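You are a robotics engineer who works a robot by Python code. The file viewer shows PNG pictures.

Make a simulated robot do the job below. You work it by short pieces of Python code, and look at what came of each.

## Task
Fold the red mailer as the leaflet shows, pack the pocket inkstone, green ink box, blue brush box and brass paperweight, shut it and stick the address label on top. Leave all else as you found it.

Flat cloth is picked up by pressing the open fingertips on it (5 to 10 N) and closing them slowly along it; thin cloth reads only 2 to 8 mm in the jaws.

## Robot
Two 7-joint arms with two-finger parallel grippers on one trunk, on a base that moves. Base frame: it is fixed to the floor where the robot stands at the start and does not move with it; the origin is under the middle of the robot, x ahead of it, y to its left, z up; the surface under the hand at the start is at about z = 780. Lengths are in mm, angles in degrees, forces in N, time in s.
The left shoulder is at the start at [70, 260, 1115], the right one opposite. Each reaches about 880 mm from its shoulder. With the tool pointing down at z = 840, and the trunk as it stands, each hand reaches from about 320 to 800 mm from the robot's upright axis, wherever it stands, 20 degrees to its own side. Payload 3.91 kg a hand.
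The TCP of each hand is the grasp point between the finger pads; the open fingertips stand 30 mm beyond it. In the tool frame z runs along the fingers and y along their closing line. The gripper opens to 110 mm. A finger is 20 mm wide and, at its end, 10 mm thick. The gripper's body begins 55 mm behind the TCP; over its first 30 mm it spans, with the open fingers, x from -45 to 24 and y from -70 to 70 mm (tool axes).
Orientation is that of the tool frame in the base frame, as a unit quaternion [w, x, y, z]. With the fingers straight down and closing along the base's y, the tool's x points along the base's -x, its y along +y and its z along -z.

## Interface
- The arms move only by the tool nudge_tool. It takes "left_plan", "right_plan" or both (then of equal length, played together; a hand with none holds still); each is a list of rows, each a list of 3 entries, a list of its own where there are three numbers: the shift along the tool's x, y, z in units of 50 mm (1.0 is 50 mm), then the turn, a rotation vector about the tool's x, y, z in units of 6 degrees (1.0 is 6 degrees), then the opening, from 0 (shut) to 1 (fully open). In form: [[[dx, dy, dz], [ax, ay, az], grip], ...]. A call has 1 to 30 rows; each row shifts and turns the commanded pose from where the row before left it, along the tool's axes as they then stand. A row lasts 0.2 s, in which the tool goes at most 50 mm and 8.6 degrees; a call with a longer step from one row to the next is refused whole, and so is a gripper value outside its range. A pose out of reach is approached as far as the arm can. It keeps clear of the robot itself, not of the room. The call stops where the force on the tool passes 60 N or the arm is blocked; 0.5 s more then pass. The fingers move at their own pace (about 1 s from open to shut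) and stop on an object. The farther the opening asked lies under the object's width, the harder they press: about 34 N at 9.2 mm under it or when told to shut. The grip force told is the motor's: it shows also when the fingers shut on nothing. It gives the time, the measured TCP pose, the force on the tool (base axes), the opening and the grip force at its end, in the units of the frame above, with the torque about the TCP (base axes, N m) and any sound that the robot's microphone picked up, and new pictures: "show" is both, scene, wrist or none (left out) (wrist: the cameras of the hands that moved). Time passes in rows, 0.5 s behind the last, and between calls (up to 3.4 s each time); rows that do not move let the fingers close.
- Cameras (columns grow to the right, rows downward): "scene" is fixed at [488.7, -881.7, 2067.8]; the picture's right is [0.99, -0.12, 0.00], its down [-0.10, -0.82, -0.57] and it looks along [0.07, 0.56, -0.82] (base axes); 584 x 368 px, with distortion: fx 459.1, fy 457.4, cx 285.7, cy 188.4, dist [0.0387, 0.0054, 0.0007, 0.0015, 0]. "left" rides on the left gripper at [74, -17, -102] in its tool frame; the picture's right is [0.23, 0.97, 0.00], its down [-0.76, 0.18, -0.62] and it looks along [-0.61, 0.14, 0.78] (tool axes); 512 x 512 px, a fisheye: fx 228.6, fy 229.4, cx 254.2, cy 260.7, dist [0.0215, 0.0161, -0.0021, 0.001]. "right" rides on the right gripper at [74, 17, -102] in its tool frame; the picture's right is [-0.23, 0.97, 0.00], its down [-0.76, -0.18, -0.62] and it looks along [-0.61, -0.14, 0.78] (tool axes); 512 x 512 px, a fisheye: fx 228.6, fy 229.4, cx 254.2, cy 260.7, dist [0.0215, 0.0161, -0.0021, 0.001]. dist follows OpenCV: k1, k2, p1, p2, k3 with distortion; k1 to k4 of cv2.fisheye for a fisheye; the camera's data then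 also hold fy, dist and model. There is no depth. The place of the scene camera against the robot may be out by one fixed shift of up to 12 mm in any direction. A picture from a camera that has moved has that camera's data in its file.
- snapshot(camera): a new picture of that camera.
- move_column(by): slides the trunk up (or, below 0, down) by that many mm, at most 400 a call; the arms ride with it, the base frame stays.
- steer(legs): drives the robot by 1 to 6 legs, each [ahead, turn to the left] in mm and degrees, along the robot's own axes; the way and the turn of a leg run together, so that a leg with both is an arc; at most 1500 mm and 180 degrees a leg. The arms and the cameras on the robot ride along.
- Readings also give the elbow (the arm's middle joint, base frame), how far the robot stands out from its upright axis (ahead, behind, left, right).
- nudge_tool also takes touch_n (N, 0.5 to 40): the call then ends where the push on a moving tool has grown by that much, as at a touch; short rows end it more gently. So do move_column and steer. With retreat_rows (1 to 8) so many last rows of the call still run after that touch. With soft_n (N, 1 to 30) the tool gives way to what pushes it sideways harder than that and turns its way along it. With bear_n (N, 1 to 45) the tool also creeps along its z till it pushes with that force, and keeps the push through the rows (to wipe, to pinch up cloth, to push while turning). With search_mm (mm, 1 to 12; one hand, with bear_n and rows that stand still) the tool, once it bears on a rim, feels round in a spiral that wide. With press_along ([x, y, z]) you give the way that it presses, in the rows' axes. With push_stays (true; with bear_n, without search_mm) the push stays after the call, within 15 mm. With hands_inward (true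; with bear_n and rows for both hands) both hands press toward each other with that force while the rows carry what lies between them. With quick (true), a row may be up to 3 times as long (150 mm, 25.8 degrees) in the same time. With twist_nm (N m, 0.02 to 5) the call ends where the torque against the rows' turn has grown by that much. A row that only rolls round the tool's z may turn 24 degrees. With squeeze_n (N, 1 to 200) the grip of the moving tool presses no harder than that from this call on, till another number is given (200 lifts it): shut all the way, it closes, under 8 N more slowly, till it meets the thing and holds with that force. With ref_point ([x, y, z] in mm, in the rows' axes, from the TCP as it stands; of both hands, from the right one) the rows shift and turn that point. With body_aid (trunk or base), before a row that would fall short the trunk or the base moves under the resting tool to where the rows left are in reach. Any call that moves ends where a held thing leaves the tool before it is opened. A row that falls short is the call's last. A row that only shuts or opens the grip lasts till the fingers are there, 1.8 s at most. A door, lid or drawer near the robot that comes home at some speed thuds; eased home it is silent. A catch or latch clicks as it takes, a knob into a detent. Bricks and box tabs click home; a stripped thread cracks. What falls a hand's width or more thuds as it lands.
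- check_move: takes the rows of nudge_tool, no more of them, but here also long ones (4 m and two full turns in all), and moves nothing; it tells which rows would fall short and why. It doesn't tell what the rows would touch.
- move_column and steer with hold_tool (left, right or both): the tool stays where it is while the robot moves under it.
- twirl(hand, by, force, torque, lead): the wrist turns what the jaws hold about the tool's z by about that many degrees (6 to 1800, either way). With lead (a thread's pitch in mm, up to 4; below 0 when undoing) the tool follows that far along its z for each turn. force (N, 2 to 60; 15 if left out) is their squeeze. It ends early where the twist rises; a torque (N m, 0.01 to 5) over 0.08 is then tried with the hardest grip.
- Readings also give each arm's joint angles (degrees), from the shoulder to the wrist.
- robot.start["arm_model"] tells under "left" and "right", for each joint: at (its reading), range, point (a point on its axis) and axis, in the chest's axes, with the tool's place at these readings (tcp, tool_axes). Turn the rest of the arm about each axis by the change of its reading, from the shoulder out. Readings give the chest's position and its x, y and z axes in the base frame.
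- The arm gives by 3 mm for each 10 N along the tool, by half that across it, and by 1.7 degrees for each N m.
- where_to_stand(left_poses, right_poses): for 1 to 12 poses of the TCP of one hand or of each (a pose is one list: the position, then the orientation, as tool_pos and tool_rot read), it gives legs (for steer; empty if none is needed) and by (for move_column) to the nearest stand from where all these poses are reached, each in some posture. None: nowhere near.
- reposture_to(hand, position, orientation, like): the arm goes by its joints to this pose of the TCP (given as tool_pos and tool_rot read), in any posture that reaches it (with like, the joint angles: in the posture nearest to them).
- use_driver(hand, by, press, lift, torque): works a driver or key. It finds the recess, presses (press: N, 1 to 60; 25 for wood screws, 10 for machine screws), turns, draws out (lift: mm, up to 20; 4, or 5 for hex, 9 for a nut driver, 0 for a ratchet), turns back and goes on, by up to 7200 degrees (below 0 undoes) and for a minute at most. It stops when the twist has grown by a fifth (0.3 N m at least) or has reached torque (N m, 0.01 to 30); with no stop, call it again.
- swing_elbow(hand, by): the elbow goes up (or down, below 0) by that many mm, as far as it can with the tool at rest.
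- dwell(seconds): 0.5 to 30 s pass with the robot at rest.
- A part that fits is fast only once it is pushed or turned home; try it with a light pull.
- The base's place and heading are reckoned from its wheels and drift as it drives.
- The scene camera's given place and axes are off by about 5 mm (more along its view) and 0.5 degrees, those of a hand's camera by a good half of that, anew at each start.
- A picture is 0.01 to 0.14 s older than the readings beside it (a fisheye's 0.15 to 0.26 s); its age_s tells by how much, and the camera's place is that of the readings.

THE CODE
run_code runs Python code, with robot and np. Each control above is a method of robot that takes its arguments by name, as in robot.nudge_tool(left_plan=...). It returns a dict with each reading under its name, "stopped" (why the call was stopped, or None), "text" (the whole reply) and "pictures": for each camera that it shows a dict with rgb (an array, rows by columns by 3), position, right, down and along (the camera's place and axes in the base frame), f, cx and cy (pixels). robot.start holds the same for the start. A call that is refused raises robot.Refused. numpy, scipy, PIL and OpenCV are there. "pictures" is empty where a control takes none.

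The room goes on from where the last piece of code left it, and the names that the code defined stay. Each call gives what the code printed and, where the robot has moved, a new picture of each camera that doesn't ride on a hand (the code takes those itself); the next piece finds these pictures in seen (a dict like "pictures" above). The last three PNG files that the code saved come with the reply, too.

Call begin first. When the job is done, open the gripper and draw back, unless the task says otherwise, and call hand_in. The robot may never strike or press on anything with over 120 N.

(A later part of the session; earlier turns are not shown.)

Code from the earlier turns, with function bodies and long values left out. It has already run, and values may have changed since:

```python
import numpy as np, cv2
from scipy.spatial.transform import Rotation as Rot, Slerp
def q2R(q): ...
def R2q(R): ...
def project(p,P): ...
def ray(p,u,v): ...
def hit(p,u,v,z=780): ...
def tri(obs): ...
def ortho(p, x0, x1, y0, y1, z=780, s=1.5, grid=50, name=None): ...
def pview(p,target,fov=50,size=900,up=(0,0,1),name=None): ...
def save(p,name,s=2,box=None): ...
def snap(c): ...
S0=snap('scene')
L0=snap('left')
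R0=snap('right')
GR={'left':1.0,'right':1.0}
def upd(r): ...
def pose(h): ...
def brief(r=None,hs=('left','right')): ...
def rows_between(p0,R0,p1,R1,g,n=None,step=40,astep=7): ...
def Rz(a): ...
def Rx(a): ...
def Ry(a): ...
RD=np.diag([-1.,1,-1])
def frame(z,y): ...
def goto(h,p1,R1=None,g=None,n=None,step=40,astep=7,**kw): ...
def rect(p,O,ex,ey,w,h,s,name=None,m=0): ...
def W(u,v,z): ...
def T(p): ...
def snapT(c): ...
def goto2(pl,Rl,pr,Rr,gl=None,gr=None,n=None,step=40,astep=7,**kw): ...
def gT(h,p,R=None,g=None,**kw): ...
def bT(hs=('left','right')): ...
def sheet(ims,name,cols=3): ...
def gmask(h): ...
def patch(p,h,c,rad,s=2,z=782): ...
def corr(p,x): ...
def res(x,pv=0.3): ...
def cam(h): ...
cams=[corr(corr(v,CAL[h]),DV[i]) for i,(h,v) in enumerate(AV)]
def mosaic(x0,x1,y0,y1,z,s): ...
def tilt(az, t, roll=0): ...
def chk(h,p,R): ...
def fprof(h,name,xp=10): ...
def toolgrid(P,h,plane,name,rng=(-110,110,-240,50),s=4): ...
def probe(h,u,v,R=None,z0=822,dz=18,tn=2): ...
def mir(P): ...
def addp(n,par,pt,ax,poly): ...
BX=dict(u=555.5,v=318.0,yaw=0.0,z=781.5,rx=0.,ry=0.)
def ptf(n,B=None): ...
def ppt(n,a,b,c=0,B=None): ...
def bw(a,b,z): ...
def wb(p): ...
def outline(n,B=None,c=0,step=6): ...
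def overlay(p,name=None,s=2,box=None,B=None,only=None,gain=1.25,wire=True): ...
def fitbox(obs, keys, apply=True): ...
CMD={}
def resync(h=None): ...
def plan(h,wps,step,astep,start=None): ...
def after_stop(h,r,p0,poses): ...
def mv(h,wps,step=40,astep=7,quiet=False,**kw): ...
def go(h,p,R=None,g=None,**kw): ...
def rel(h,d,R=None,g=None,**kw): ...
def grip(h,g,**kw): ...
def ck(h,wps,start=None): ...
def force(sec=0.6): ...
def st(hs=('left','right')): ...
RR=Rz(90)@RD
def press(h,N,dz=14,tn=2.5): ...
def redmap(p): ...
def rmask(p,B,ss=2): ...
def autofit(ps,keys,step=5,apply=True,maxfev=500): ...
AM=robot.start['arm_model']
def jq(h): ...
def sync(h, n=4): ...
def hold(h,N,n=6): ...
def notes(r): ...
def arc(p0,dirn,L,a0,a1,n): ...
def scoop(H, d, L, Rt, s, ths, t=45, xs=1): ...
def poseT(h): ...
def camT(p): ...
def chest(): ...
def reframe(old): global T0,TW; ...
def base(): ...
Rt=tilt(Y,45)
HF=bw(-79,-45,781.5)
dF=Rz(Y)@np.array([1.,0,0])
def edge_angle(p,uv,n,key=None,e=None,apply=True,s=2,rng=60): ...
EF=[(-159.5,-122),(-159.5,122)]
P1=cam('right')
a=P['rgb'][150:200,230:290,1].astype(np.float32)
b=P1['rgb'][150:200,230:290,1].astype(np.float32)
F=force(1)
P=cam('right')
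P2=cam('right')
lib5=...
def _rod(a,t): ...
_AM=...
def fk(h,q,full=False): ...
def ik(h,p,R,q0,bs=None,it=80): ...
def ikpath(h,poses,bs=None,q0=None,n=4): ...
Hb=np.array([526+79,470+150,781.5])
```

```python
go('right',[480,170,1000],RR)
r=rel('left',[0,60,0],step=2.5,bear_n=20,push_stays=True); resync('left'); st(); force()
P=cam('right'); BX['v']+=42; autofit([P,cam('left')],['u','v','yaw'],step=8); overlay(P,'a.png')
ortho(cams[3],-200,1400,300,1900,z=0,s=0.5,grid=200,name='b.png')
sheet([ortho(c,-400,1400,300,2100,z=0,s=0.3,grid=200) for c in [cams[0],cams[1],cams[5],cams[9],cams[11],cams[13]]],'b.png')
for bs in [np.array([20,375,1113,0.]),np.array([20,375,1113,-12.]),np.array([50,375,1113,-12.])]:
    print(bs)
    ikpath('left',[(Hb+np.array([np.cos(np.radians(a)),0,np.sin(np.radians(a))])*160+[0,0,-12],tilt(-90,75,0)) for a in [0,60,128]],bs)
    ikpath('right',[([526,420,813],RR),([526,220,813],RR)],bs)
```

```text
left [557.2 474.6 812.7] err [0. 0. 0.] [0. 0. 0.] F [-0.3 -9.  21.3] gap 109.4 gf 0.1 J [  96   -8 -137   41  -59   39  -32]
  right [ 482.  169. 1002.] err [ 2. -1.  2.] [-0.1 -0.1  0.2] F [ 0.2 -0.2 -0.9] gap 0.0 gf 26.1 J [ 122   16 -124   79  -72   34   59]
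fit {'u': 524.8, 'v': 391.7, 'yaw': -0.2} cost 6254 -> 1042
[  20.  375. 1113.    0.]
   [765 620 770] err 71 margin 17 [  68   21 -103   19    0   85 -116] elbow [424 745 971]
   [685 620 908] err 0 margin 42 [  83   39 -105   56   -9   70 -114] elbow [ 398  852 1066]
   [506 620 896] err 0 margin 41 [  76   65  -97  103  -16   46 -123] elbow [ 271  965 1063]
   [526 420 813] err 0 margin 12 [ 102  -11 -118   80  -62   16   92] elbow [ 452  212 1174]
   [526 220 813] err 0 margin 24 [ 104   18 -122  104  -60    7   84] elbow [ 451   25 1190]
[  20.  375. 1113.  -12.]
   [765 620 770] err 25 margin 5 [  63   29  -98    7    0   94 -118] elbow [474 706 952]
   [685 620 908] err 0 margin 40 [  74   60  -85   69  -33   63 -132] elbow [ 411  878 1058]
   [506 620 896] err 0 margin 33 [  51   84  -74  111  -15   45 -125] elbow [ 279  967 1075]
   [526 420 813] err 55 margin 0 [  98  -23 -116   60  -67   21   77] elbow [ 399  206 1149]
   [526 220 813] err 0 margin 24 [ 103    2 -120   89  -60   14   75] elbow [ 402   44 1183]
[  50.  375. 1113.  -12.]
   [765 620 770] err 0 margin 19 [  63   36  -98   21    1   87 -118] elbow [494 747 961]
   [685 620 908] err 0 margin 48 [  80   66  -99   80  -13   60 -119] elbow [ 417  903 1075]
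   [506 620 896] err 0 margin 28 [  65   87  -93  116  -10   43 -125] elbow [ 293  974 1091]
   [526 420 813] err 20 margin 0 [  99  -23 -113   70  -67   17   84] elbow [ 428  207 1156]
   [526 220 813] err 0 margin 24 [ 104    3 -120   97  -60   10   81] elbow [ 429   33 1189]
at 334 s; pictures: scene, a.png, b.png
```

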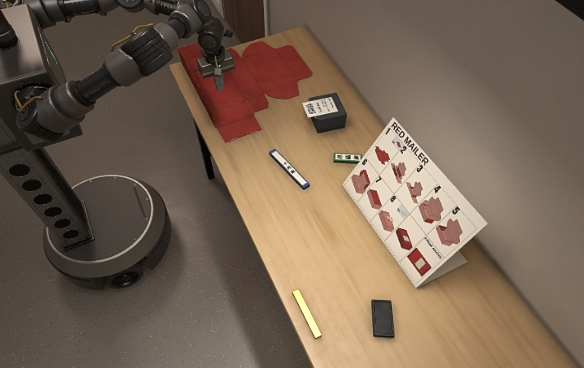

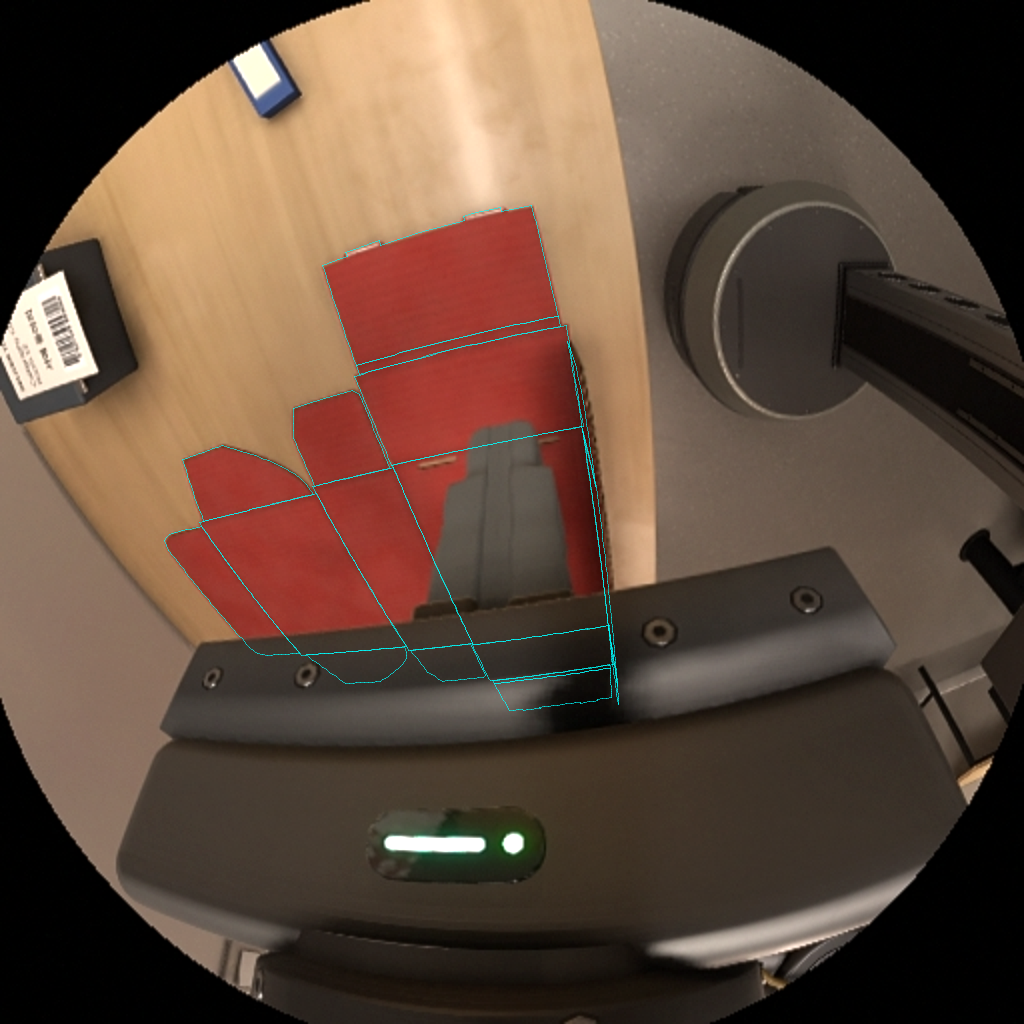

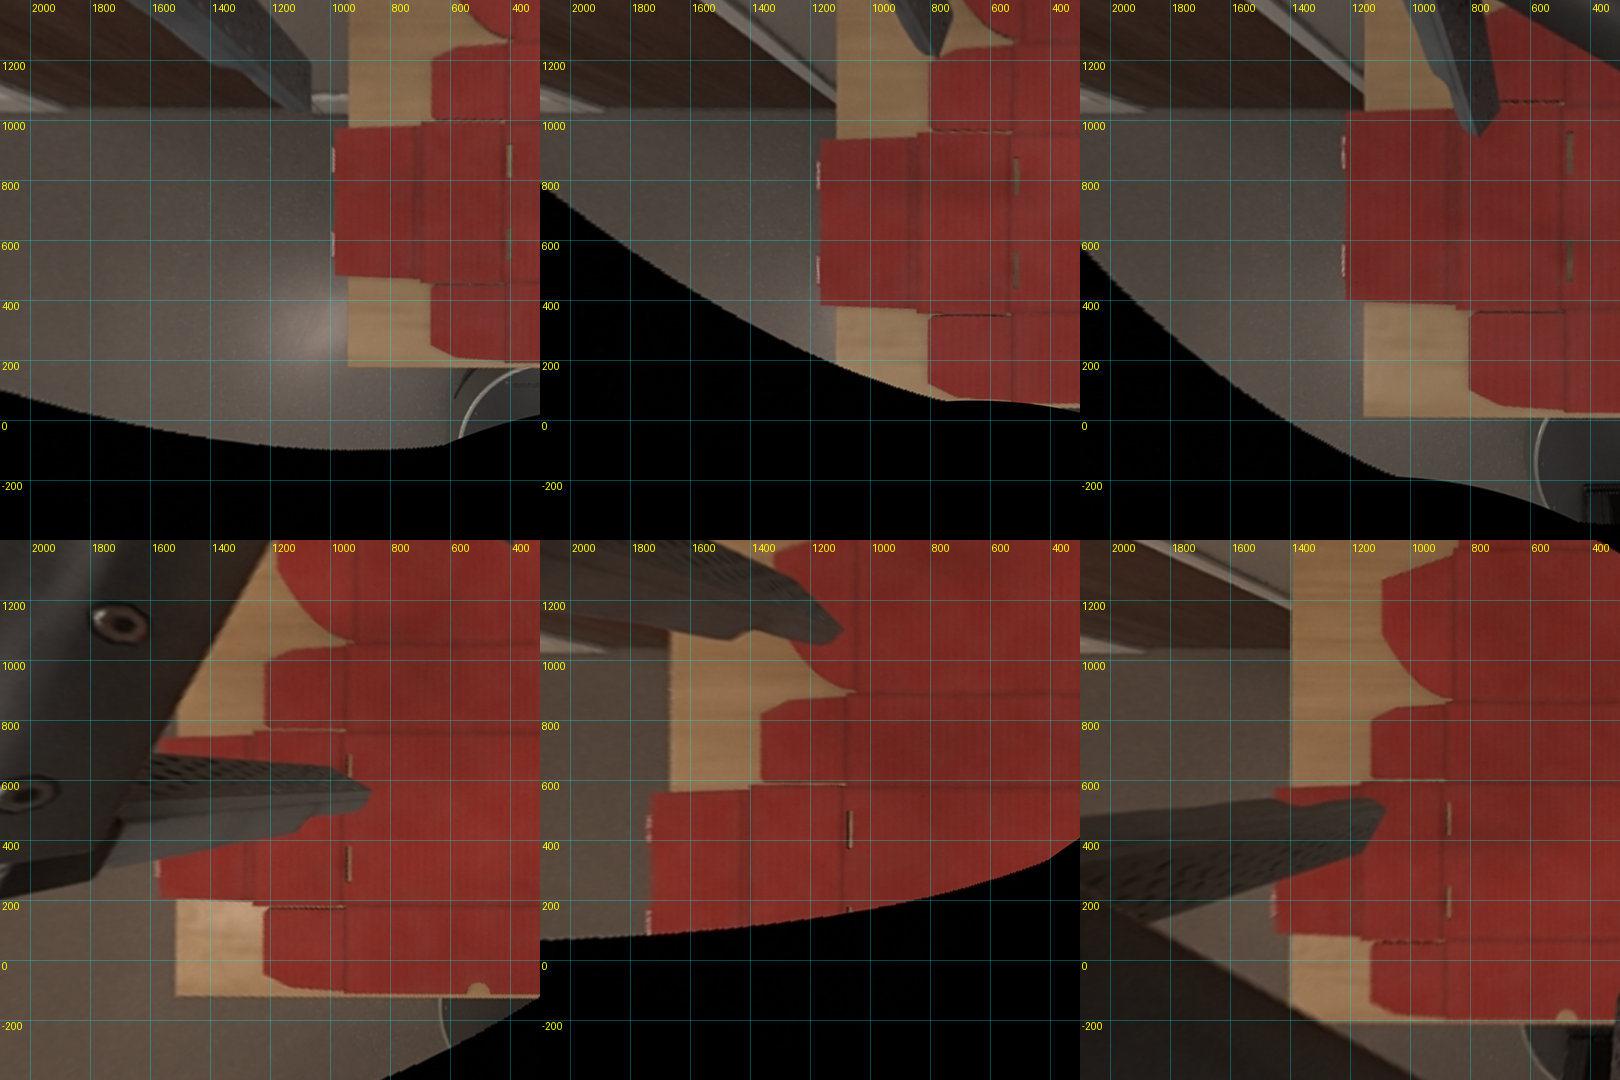

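```python
rel('left',[0,0,60],step=20); resync('left'); go('left',[520,640,980],Rz(-110)@RD)
Y=BX['yaw']
print(ck('right',[(bw(-80,-70,920),Rz(Y)@RR),(bw(-80,-70,850),),(bw(-80,-70,850)+[0,65,0],)]))
mv('right',[(bw(-78.5,-70,930),Rz(Y)@RR,0.35),(bw(-78.5,-70,850),)],step=20)
grip('right',0,squeeze_n=15); force(); st(['right'])
rel('right',[0,65,0],step=5); force(); st(['right'])
grip('right',0.3); rel('right',[0,0,90],step=20); force()
BX['v']+=65; P=cam('right'); P2=cam('left'); autofit([P,P2],['u','v','yaw','F'],step=4); overlay(P2,'a.png')
Hb=np.array([525+79,457+150,781.5])
for bs in [np.array([100,375,1000,0.]),np.array([100,375,1050,-5.]),np.array([130,375,1113,-5.])]:
    print(bs)
    ikpath('left',[(Hb+np.array([np.cos(np.radians(a)),0,np.sin(np.radians(a))])*165+[0,0,-12],tilt(-90,75,0)) for a in [0,60,128]],bs)
    ikpath('right',[([526,420,813],RR),([526,220,813],RR)],bs)
```

```text
every row is in reach
  right [450.2 321.3 853.2] err [ 4.1 -0.7  3.2] [-0.4  0.1  0.1] F [-0.8 -0.2  0.5] gap 2.5 gf 14.6 J [ 105    1 -119   80  -64   20   79]
  right [448.8 386.6 852.9] err [ 2.7 -0.4  2.9] [-0.4  0.1 -0.4] F [ 0.3 -1.3  3.4] gap 2.6 gf 14.5 J [ 104   -8 -118   70  -66   23   80]
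fit {'u': 530.4, 'v': 455.0, 'yaw': -0.6, 'F': 91.4} cost 3983 -> 1371
[ 100.  375. 1000.    0.]
   [769 607 770] err 0 margin 36 [  81   36 -111   52    7   70 -104] elbow [485 837 937]
   [686 607 912] err 0 margin 46 [  95   55 -101   87  -16   56 -107] elbow [ 414  926 1016]
   [502 607 900] err 0 margin 18 [  87   78  -91  126  -19   39 -107] elbow [280 999 993]
   [526 420 813] err 0 margin 15 [ 120   -8 -112  102  -57   24  112] elbow [ 496  198 1176]
   [526 220 813] err 0 margin 18 [ 123   20 -119  126  -59   16  101] elbow [ 484    9 1185]
[ 100.  375. 1050.   -5.]
   [769 607 770] err 0 margin 37 [  75   42 -110   53   11   69 -107] elbow [497 836 961]
   [686 607 912] err 0 margin 47 [  89   62 -100   91  -15   53 -112] elbow [ 422  930 1041]
   [502 607 900] err 0 margin 16 [  77   85  -92  128  -16   37 -116] elbow [ 288  995 1035]
   [526 420 813] err 0 margin 9 [ 112  -14 -112   96  -60   19  106] elbow [ 493  201 1176]
   [526 220 813] err 0 margin 24 [ 115   14 -120  120  -58   10   97] elbow [ 486   16 1193]
[ 130.  375. 1113.   -5.]
   [769 607 770] err 0 margin 37 [  68   42 -110   53   14   67 -110] elbow [515 836 990]
   [686 607 912] err 0 margin 47 [  81   64 -100   94  -13   50 -118] elbow [ 439  937 1077]
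   [502 607 900] err 0 margin 16 [  65   85  -94  128  -13   35 -127] elbow [ 313  996 1083]
   [526 420 813] err 0 margin 8 [ 103  -15 -113   99  -62    8  109] elbow [ 537  207 1182]
   [526 220 813] err 0 margin 21 [ 106   13 -121  123  -59   -1  101] elbow [ 535   19 1200]
at 350 s; pictures: scene, a.png
```

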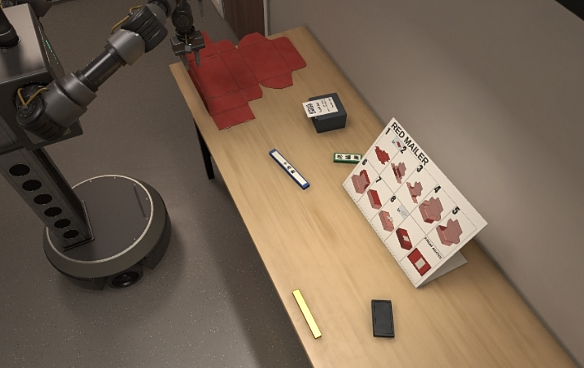

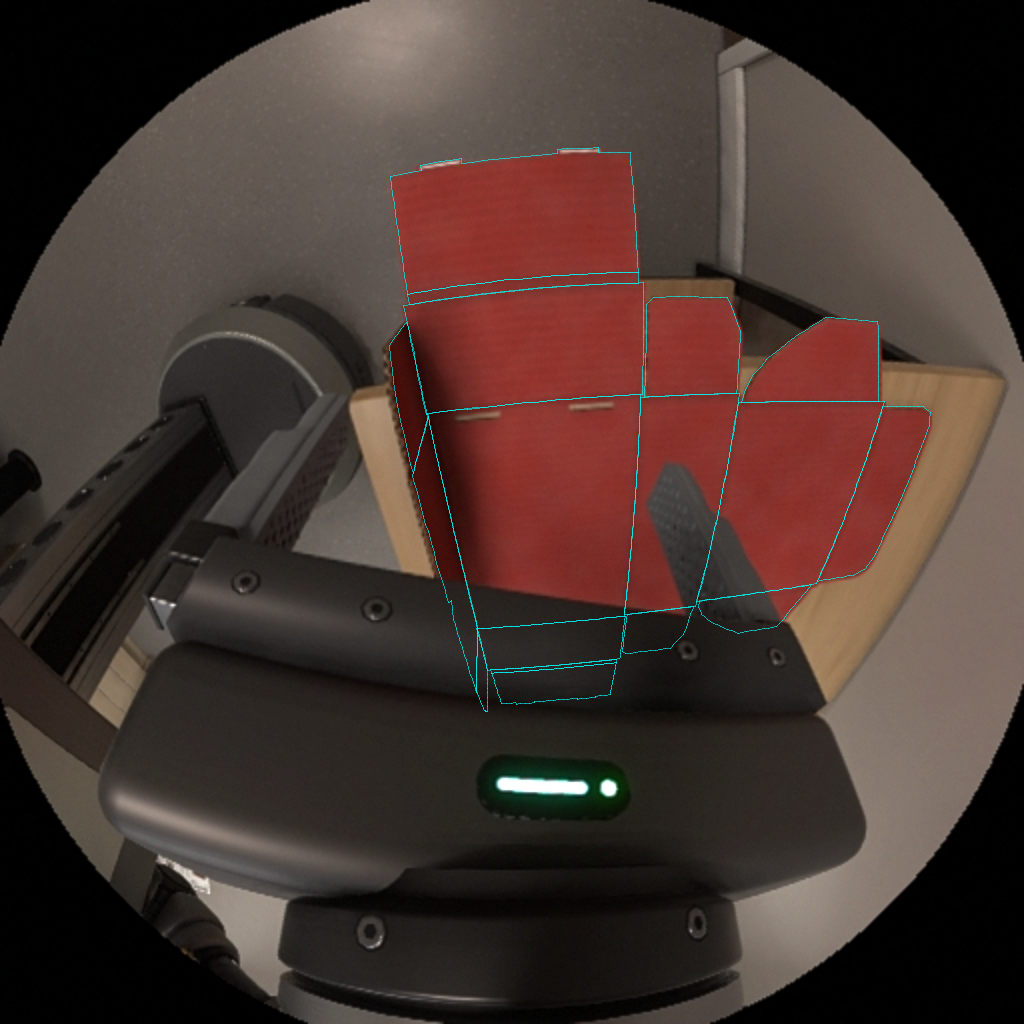

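```python
OFF={'left':np.array([74,-17,-102.]),'right':np.array([74,17,-102.])}
MT={}
for h,P0 in [('left',L0),('right',R0)]:
    MT[h]=q2R(robot.start[h+'_tool_rot']).T@np.stack([P0['right'],P0['down'],P0['along']],1)
def tp(h):
    p=snapT(h); M=np.stack([p['right'],p['down'],p['along']],1); R=Rot.from_matrix(M@MT[h].T).as_matrix()
    return p['position']-R@OFF[h],R
def sync(h=None,wait=0.5):
    if wait: force(wait)
    for k in ([h] if h else ['left','right']):
        p,R=tp(k); d=p-CMD[k][0]; CMD[k]=(p,R)
        if np.linalg.norm(d)>3: print('sync',k,np.round(d,1))
def gox(h,p,R=None,g=None,**kw):
    R=CMD[h][1] if R is None else R
    r=go(h,p,R,g,**kw)
    if not r['stopped']: sync(h); r=go(h,p,R)
    return r
def mv2(wl,wr,step=40,astep=7,**kw):
    L,pl=plan('left',wl,step,astep); R,pr=plan('right',wr,step,astep); n=max(len(L),len(R))
    for rows,ps in [(L,pl),(R,pr)]:
        while len(rows)<n: rows.append([[0,0,0],[0,0,0],rows[-1][2]]); ps.append(ps[-1])
    for i in range(0,n,30):
        r=upd(robot.nudge_tool(left_plan=L[i:i+30],right_plan=R[i:i+30],**kw)); j=min(i+30,n)-1
        GR['left']=L[j][2]; GR['right']=R[j][2]; CMD['left']=pl[j]; CMD['right']=pr[j]
        if r['stopped']: print('STOP',r['stopped']); resync(); break
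    notes(r); return r
sync(); st()
mv2([([430,640,1030],Rz(-110)@RD)],[([400,300,1030],RR)]); force()
old=(BX['u'],BX['v'],BX['yaw'])
r=upd(robot.steer(legs=[[225,0]])); print(r['stopped'],base())
r=upd(robot.move_column(by=-60)); print(r['stopped'],base()); resync(); sync()
P=cam('left');P2=cam('right'); autofit([P,P2],['u','v','yaw'],step=4); reframe(old); sync(wait=0); print(base())
overlay(cam('left'),'a.png'); st()
```

```text
sync left [-2.7 -2.2  1.1]
sync right [3.9 0.4 2. ]
  left [518.  638.3 980.1] err [ 0.7  0.5 -1. ] [-0.   0.2  0.1] F [-0.2 -0.5 -0.3] gap 110.2 gf 0.1 J [ 118   18 -127   69  -74   34   27]
  right [448.9 387.5 941.9] err [-1.1  0.1 -0.1] [ 0.1 -0.   0.1] F [0.2 0.3 0.2] gap 32.9 gf 0.0 J [ 113   -8 -116   70  -71   31   78]
None [ 105.   375.9 1114.1   -0.4]
None [ 104.3  374.2 1056.1   -0.4]
fit {'u': 526.7, 'v': 454.5, 'yaw': -0.7} cost 2417 -> 994
[ 108.5  373.6 1056.1   -0.2]
  left [657.8 637.5 969.8] err [ 1.   0.3 -1.3] [0.  0.1 0.1] F [-0.3 -0.  -0.2] gap 110.2 gf 0.1 J [ 130   27 -125   95  -73   34   42]
  right [623.5 294.8 970.8] err [ 0.  -0.7 -0.9] [0.1 0.1 0.1] F [ 0.1  0.1 -0.4] gap 32.9 gf 0.1 J [ 126    8 -112   94  -71   34   85]
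at 358 s; pictures: scene, a.png
```

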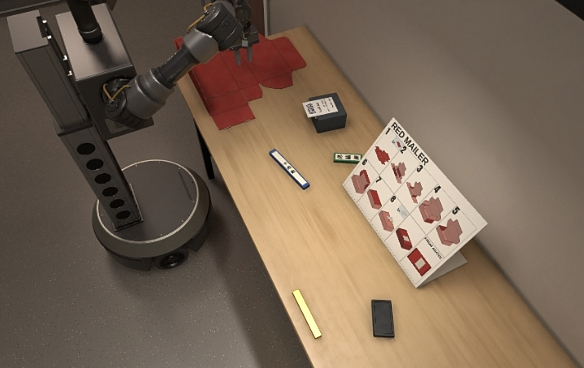

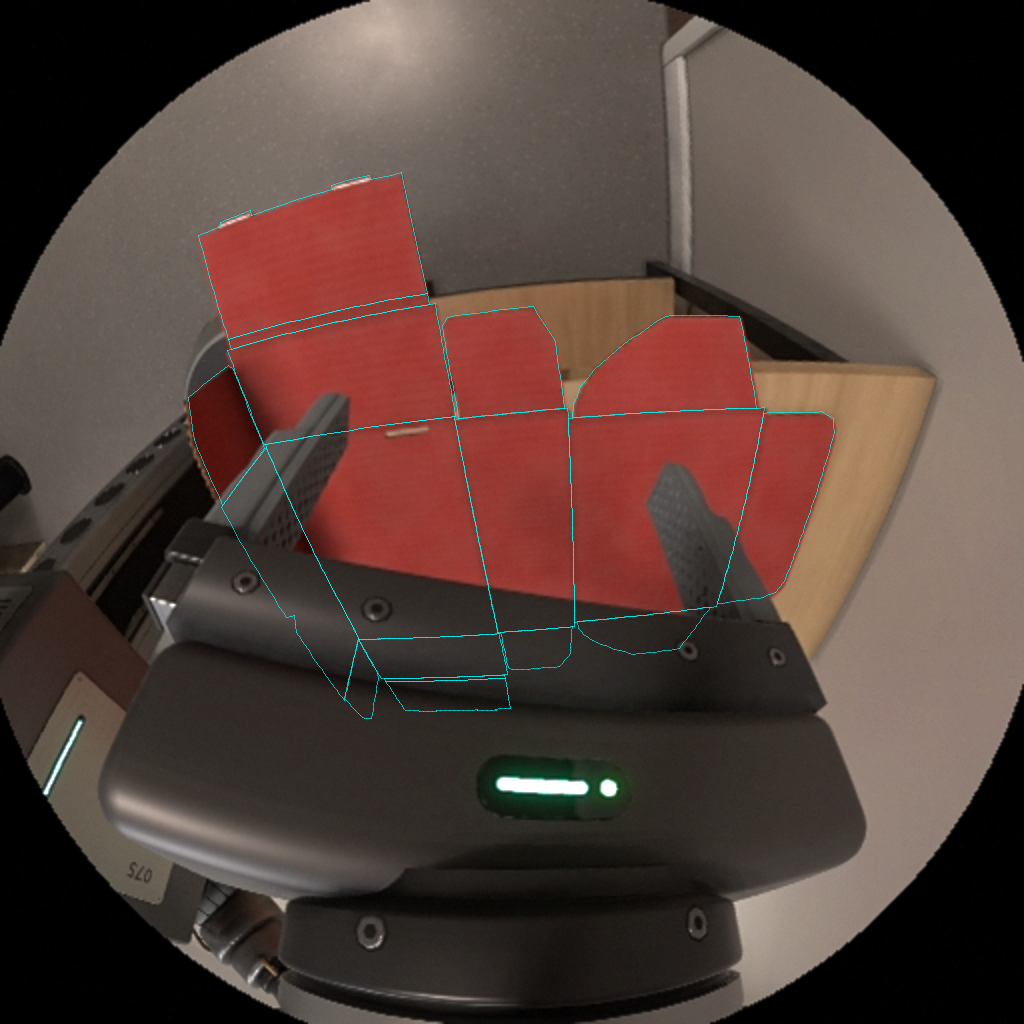

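```python
Y=BX['yaw']
RS=tilt(-90+Y,84)
w=[([700,760,960],Rz(-190)@RD,0),([740,740,950],Rz(-260)@RD),([770,720,900],tilt(-90+Y,45)),([775,710,820],RS)]
print(ck('left',w))
mv('left',w); st(['left'])
mv('right',[(bw(-15,-50,930),Rz(Y)@RR,0.6),(bw(-15,-50,820),)],step=25); press('right',4); hold('right',20); force(); st()
P=cam('left'); overlay(P,'a.png')
```

```text
every row is in reach
  left [774.1 711.2 818.4] err [-0.9  1.2 -1.6] [ 0.1  0.1 -0.1] F [ 0.1 -0.4 -0.4] gap 0.0 gf 26.0 J [  74   29 -102   14  -18  104 -130]
  right [515.3 406.  814. ] err [0.3 0.8 2. ] [ 0.3  0.  -0.1] F [0.7 1.5 2.7] gap 65.9 gf 0.0 J [ 110   -6 -109  107  -64   13  114]
  left [773.2 711.  819.6] err [-1.8  1.  -0.4] [0.2 0.2 0.1] F [-0.2 -0.4  0. ] gap 0.0 gf 26.6 J [  74   29 -102   14  -19  104 -130]
  right [515.3 406.  813.8] err [ 0.   0.  -0.1] [0. 0. 0.] F [ 1.6 -0.2 18.5] gap 65.9 gf 0.1 J [ 109   -6 -109  107  -64   13  113]
at 377 s; pictures: scene, a.png
```

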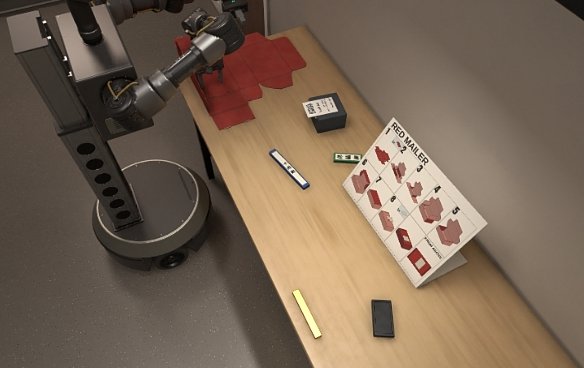

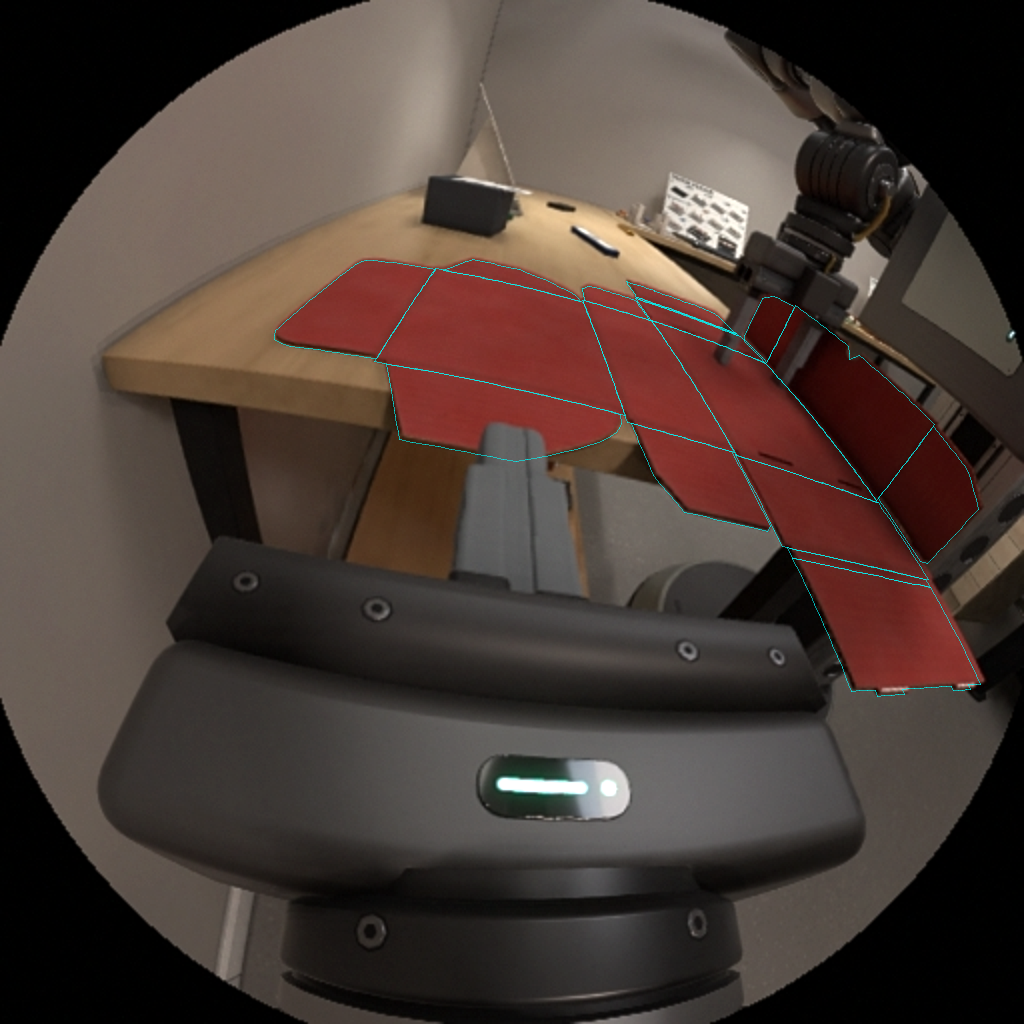

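```python
RS=tilt(-90+Y,88)
def bk(th,b,r=166,extra=0):
    a=np.radians(th); off=14*abs(np.sin(a))+10*abs(np.cos(a))+1.5+extra
    return bw(79+r*np.cos(a)+off*np.sin(a),b+30,781.5+r*np.sin(a)-off*np.cos(a))
w=[(bk(0,215,extra=6),RS),(bk(0,160,extra=6),)]
w2=[(bk(t,160),) for t in [0,4,8,13]]+[(bk(14,112),)]+[(bk(t,112),) for t in range(20,96,10)]
print(ck('left',w+w2))
gox('left',bk(0,215,extra=6),RS,step=20); go('left',bk(0,160,extra=6),step=10); st(['left'])
mv('left',w2[:4],step=4); force(); st()
BX['B']=12; overlay(cam('left'),'a.png')
```

```text
left hand would fall short: row 1, 2 (row 1: the arm is stretched; short by 43.0 mm and 3.0 degrees; another posture of the arm reaches the last pose; with body_aid the robot looks for a place from which the rows are in reach)
  >> left hand out of reach, approached as far as the arm can : row 1 (row 1: the arm is stretched; short by 7.0 mm and 1.0 degrees)
sync left [-4.3 11.6 43.9]
  >> left hand out of reach, approached as far as the arm can : row 1 (row 1: the arm is stretched; short by 21.0 mm and 2.0 degrees)
  left [772.  652.  802.9] err [-5.3  9.3 38.9] [ 3.6  0.2 -0. ] F [0.1 0.5 0.2] gap 0.0 gf 26.5 J [  70   35  -96   38    2   86 -111]
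  left [771.8 647.2 844.2] err [-4.5  4.6 39.4] [3.6 0.3 0.1] F [ 0.4 -0.5  0. ] gap 0.0 gf 26.3 J [  75   39  -97   47    1   81 -109]
  right [515.3 406.  813.8] err [ 0.   0.  -0.1] [0. 0. 0.] F [ 1.3 -0.6 20.3] gap 65.9 gf 0.0 J [ 109   -6 -108  107  -64   13  113]
at 384 s; pictures: scene, a.png
```

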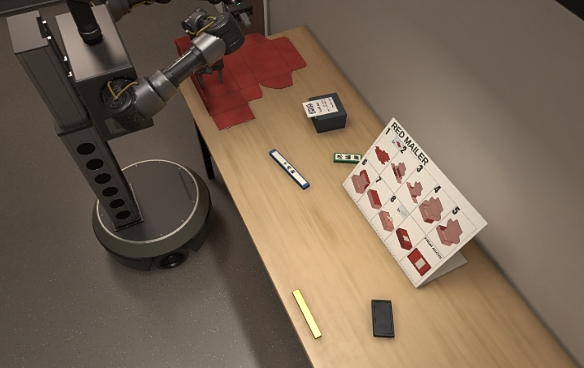

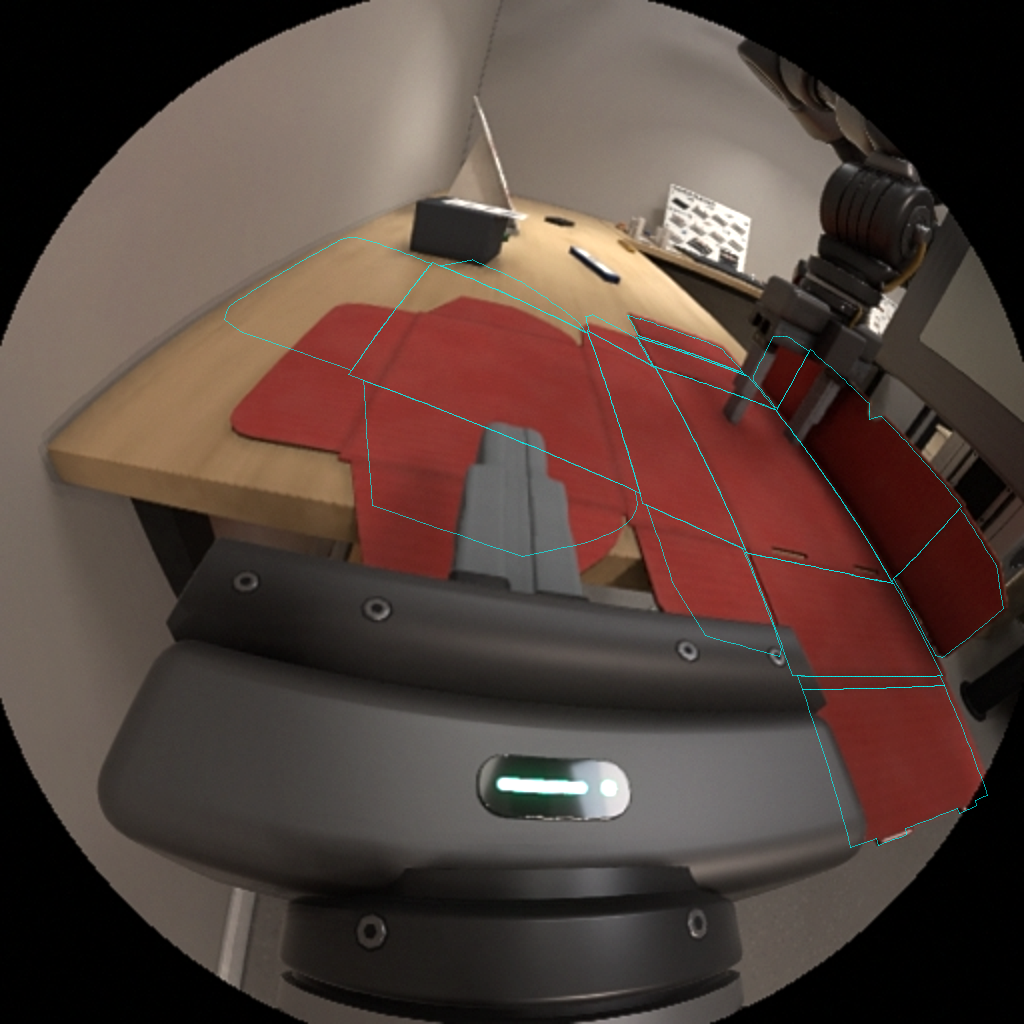

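```python
class Short(Exception): pass
def notes(r):
    bad=False
    for k in r:
        if k not in robot.start and 'joints allow' not in k and 'mean force' not in k and 'still pressing' not in k and not k.startswith('stopped in'):
            print('  >>',k,':',r[k]); bad|=('out of reach' in k)
    if bad: resync(); raise Short()
def need(h,w):
    t=ck(h,w)
    if 'every row' not in t: print(t); raise Short()
BX['B']=0
sync('left'); rel('left',[-20,40,20]); rel('right',[0,0,30]); 
r=upd(robot.move_column(by=-80,hold_tool='both')); print(r['stopped'],base()); sync(); st()
RS=tilt(-90+Y,80)
w=[(bk(0,215,extra=8),RS),(bk(0,160,extra=8),)]
w2=[(bk(t,160),) for t in [0,4,8,13]]+[(bk(14,112),)]+[(bk(t,112),) for t in range(20,96,10)]
print(ck('left',w+w2))
```

```text
sync left [-5.2  4.1 38.7]
None [110.1 374.1 974.5  -0.2]
sync left [ 2.5  2.2 -1.2]
sync right [ 2.1 -0.  -8. ]
  left [754.2 689.6 863.3] err [0.7 0.7 0.9] [ 0.1 -0.1  0. ] F [-0.2 -0.  -0.1] gap 0.0 gf 26.5 J [  84   49  -98   58    0   80 -102]
  right [516.1 405.3 834.7] err [-1.2 -0.7 -1.2] [0.1 0.  0.1] F [0.  0.  0.2] gap 65.9 gf 0.1 J [ 120   -4 -101  106  -68   25  112]
every row is in reach
at 389 s; pictures: scene
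```

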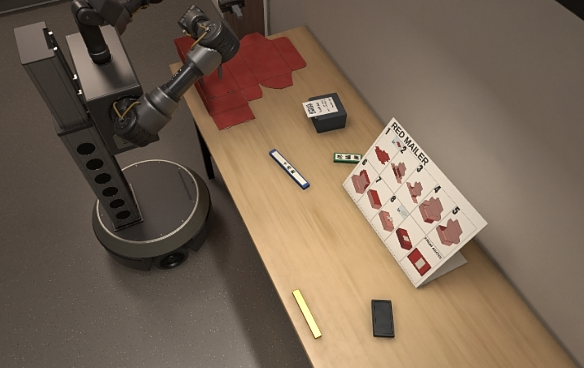

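```python
go('right',bw(-15,-50,819),step=10); press('right',4); hold('right',20)
mv('left',[(bk(0,235,extra=-50),RS)]); gox('left',bk(0,215,extra=8),RS,step=20); go('left',bk(0,160,extra=8),step=10); force(); st(['left'])
mv('left',w2[:4],step=4); force(); st()
BX['B']=12; overlay(cam('left'),'a.png')
```

```text
right [514.8 404.1 813.2] err [-0.1 -1.1  1.4] [ 0.2 -0.1  0.1] F [-0.4 -0.4  3.5] gap 65.9 gf 0.0 J [ 118   -4 -102  107  -68   22  113]
sync left [-1.9 -0.1  3.1]
  left [775.9 644.  759.4] err [-1.4  1.4 -2.6] [ 0.3 -0.3  0.1] F [-0.1 -0.3 -0.4] gap 0.0 gf 26.1 J [  78   38 -104   47    6   79 -106]
  left [776.9 643.  803.5] err [ 0.6  0.3 -1.3] [ 0.3 -0.3  0.1] F [ 0.6  0.2 -0.8] gap 0.0 gf 26.5 J [  82   41 -104   52    4   76 -103]
  right [514.7 404.1 813. ] err [0. 0. 0.] [0. 0. 0.] F [ 0.  -1.9 19.6] gap 65.9 gf 0.2 J [ 118   -4 -102  107  -68   22  113]
at 405 s; pictures: scene, a.png
```

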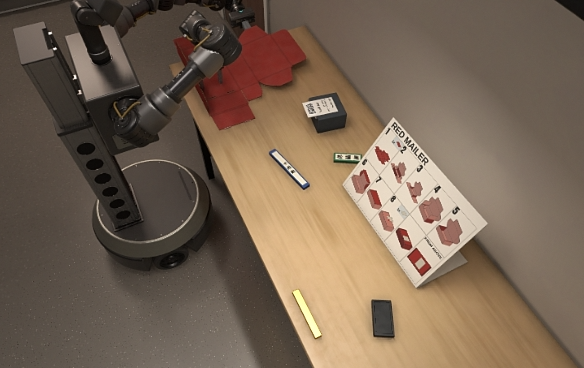

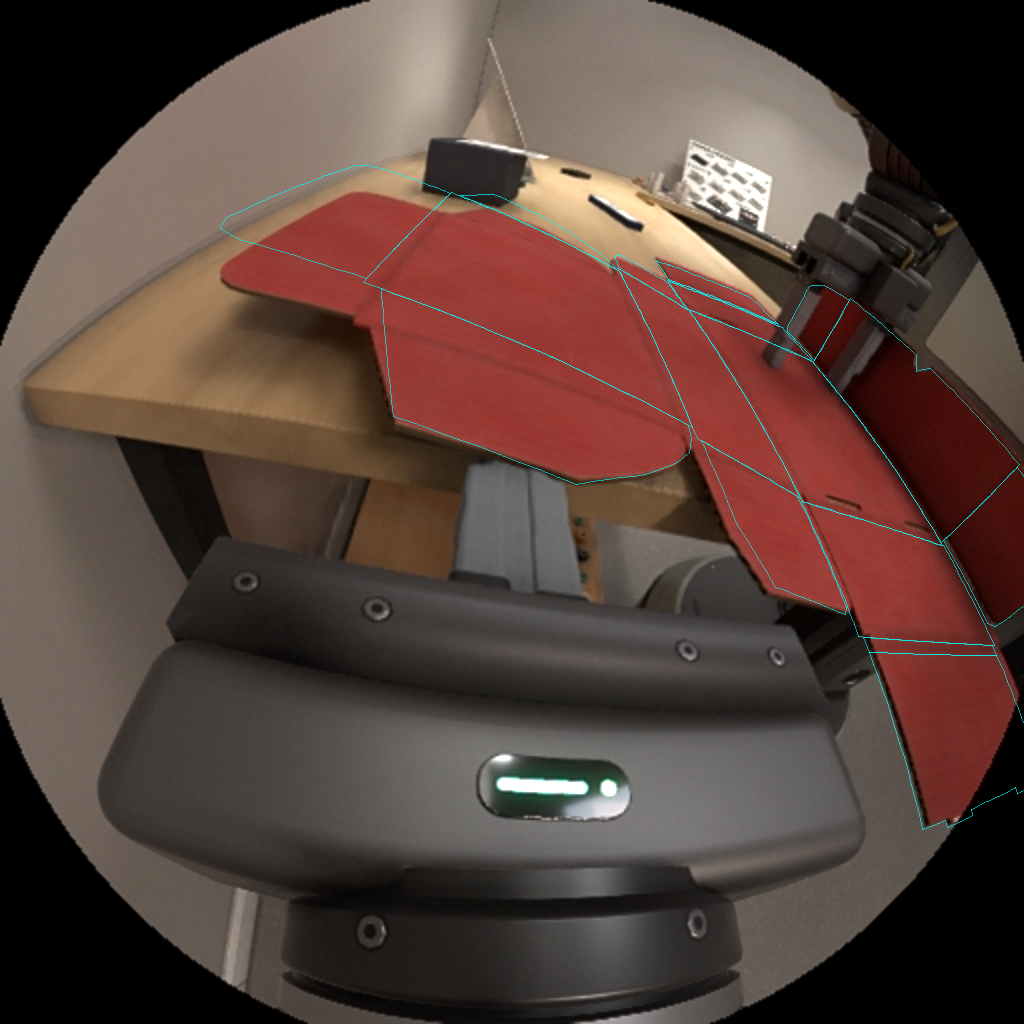

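```python
go('left',bk(14,110),step=4); F=force(); print(np.round(F['left'],1))
for t0 in [14,40,65]:
    mv('left',[(bk(t,110),) for t in np.linspace(t0,t0+25,7)[1:]],step=8); F=force(); print(t0+25,np.round(F['left'],1),np.round(F['right'],1))
    BX['B']=t0+25
    if t0==14: overlay(cam('left'),'a.png')
overlay(cam('left'),'b.png'); st()
```

```text
[6.1 9.  0.3]
39 [-1.   1.3 -3.9] [-1.3 -4.1 20.8]
65 [ 1.4  1.6 -2.1] [-2.3 -3.9 20.4]
90 [2.  1.4 0.4] [-1.5 -3.7 20.5]
  left [628.7 593.7 944.3] err [ 2.5 -0.4 -3.2] [ 0.3 -0.2  0.1] F [2.  1.4 0.4] gap 0.0 gf 26.6 J [ 101   63 -102  104   -8   49  -96]
  right [514.7 402.6 812.6] err [ 0.  -1.5 -0.4] [-0.2  0.1 -0.7] F [-1.5 -3.7 20.5] gap 65.9 gf 0.1 J [ 118   -4 -102  107  -68   22  114]
at 419 s; pictures: scene, a.png, b.png
```

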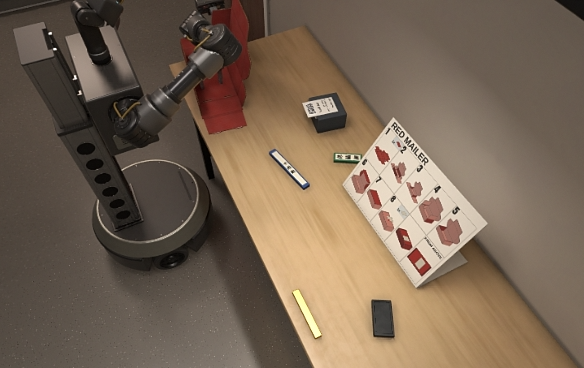

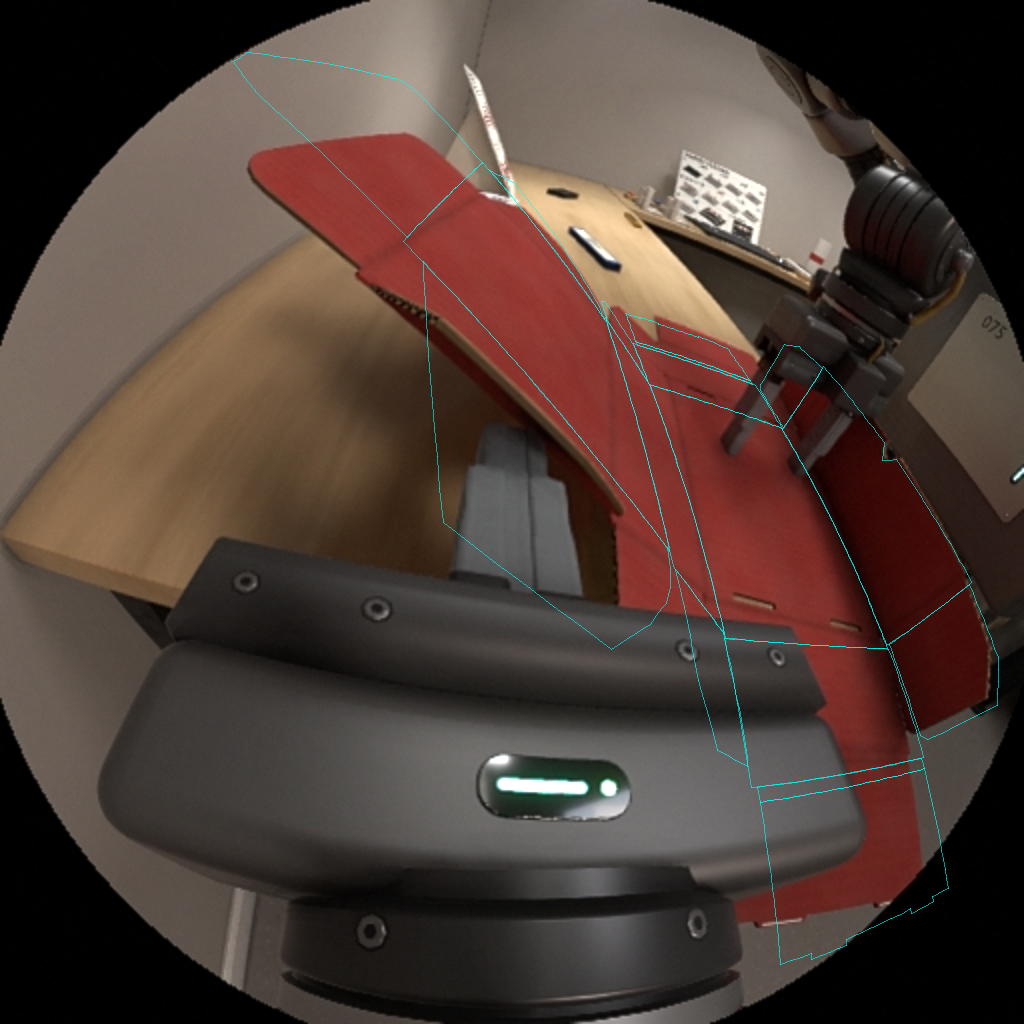

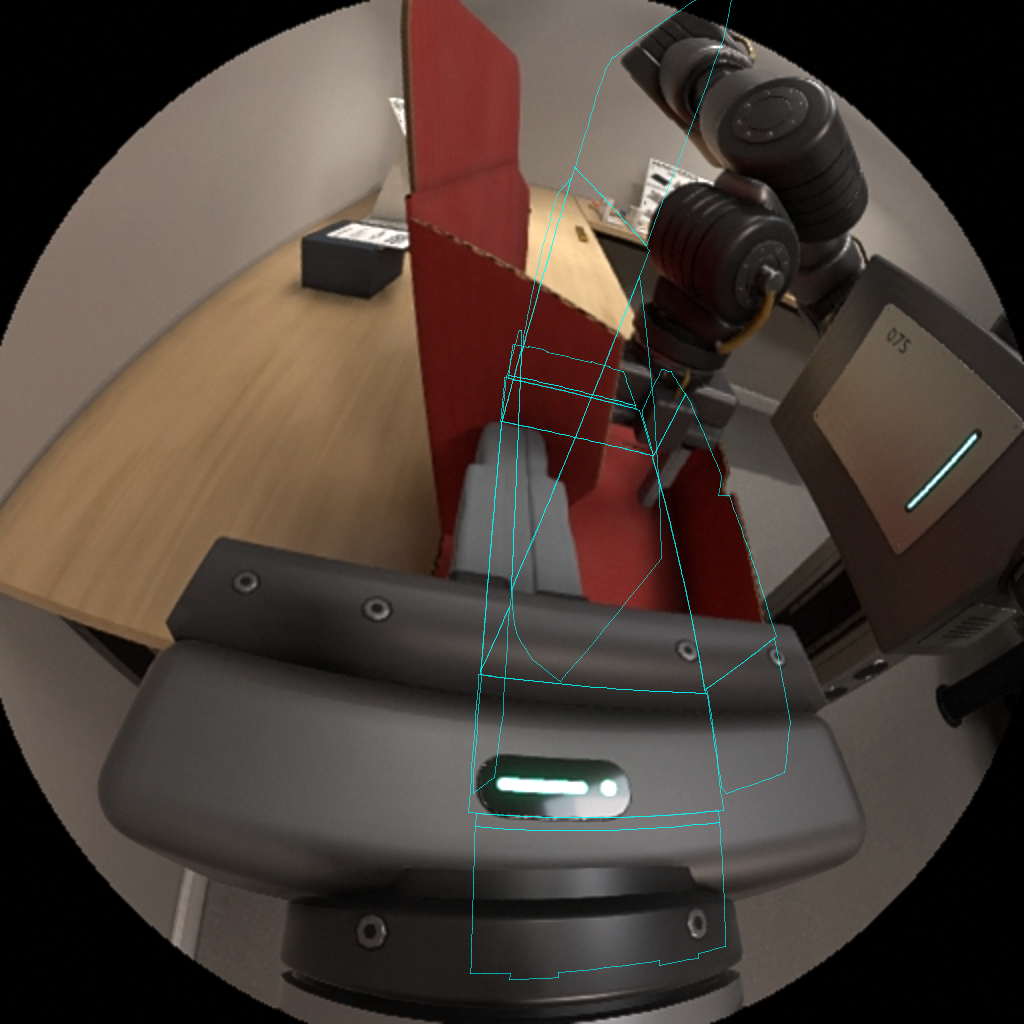

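```python
mv('left',[(bk(t,112),) for t in [80,70,60]]+[(bk(52,130),),(bk(48,200),),(bk(60,250),)],step=8); force(); st()
P=cam('left'); P2=cam('right'); BX.update(B=45,dL=50,yaw=2)
autofit([P,P2],['u','v','yaw','B','lid','dL'],step=5,maxfev=700); overlay(P,'a.png'); overlay(P2,'b.png')
```

```text
left [711.4 733.1 914.9] err [ 0.1 -0.2 -1. ] [ 0.3 -0.3  0.1] F [-0.1  0.1 -0.1] gap 0.0 gf 26.3 J [  98   58 -107   68   -6   80 -103]
  right [514.7 402.6 812.6] err [ 0.  -1.5 -0.4] [-0.2  0.1 -0.7] F [-0.9 -3.2 20. ] gap 65.9 gf 0.1 J [ 118   -4 -102  107  -68   22  114]
fit {'u': 522.9, 'v': 444.3, 'yaw': -7.8, 'B': 36.0, 'lid': -0.2, 'dL': 80.1} cost 16482 -> 2136
at 427 s; pictures: scene, a.png, b.png
```

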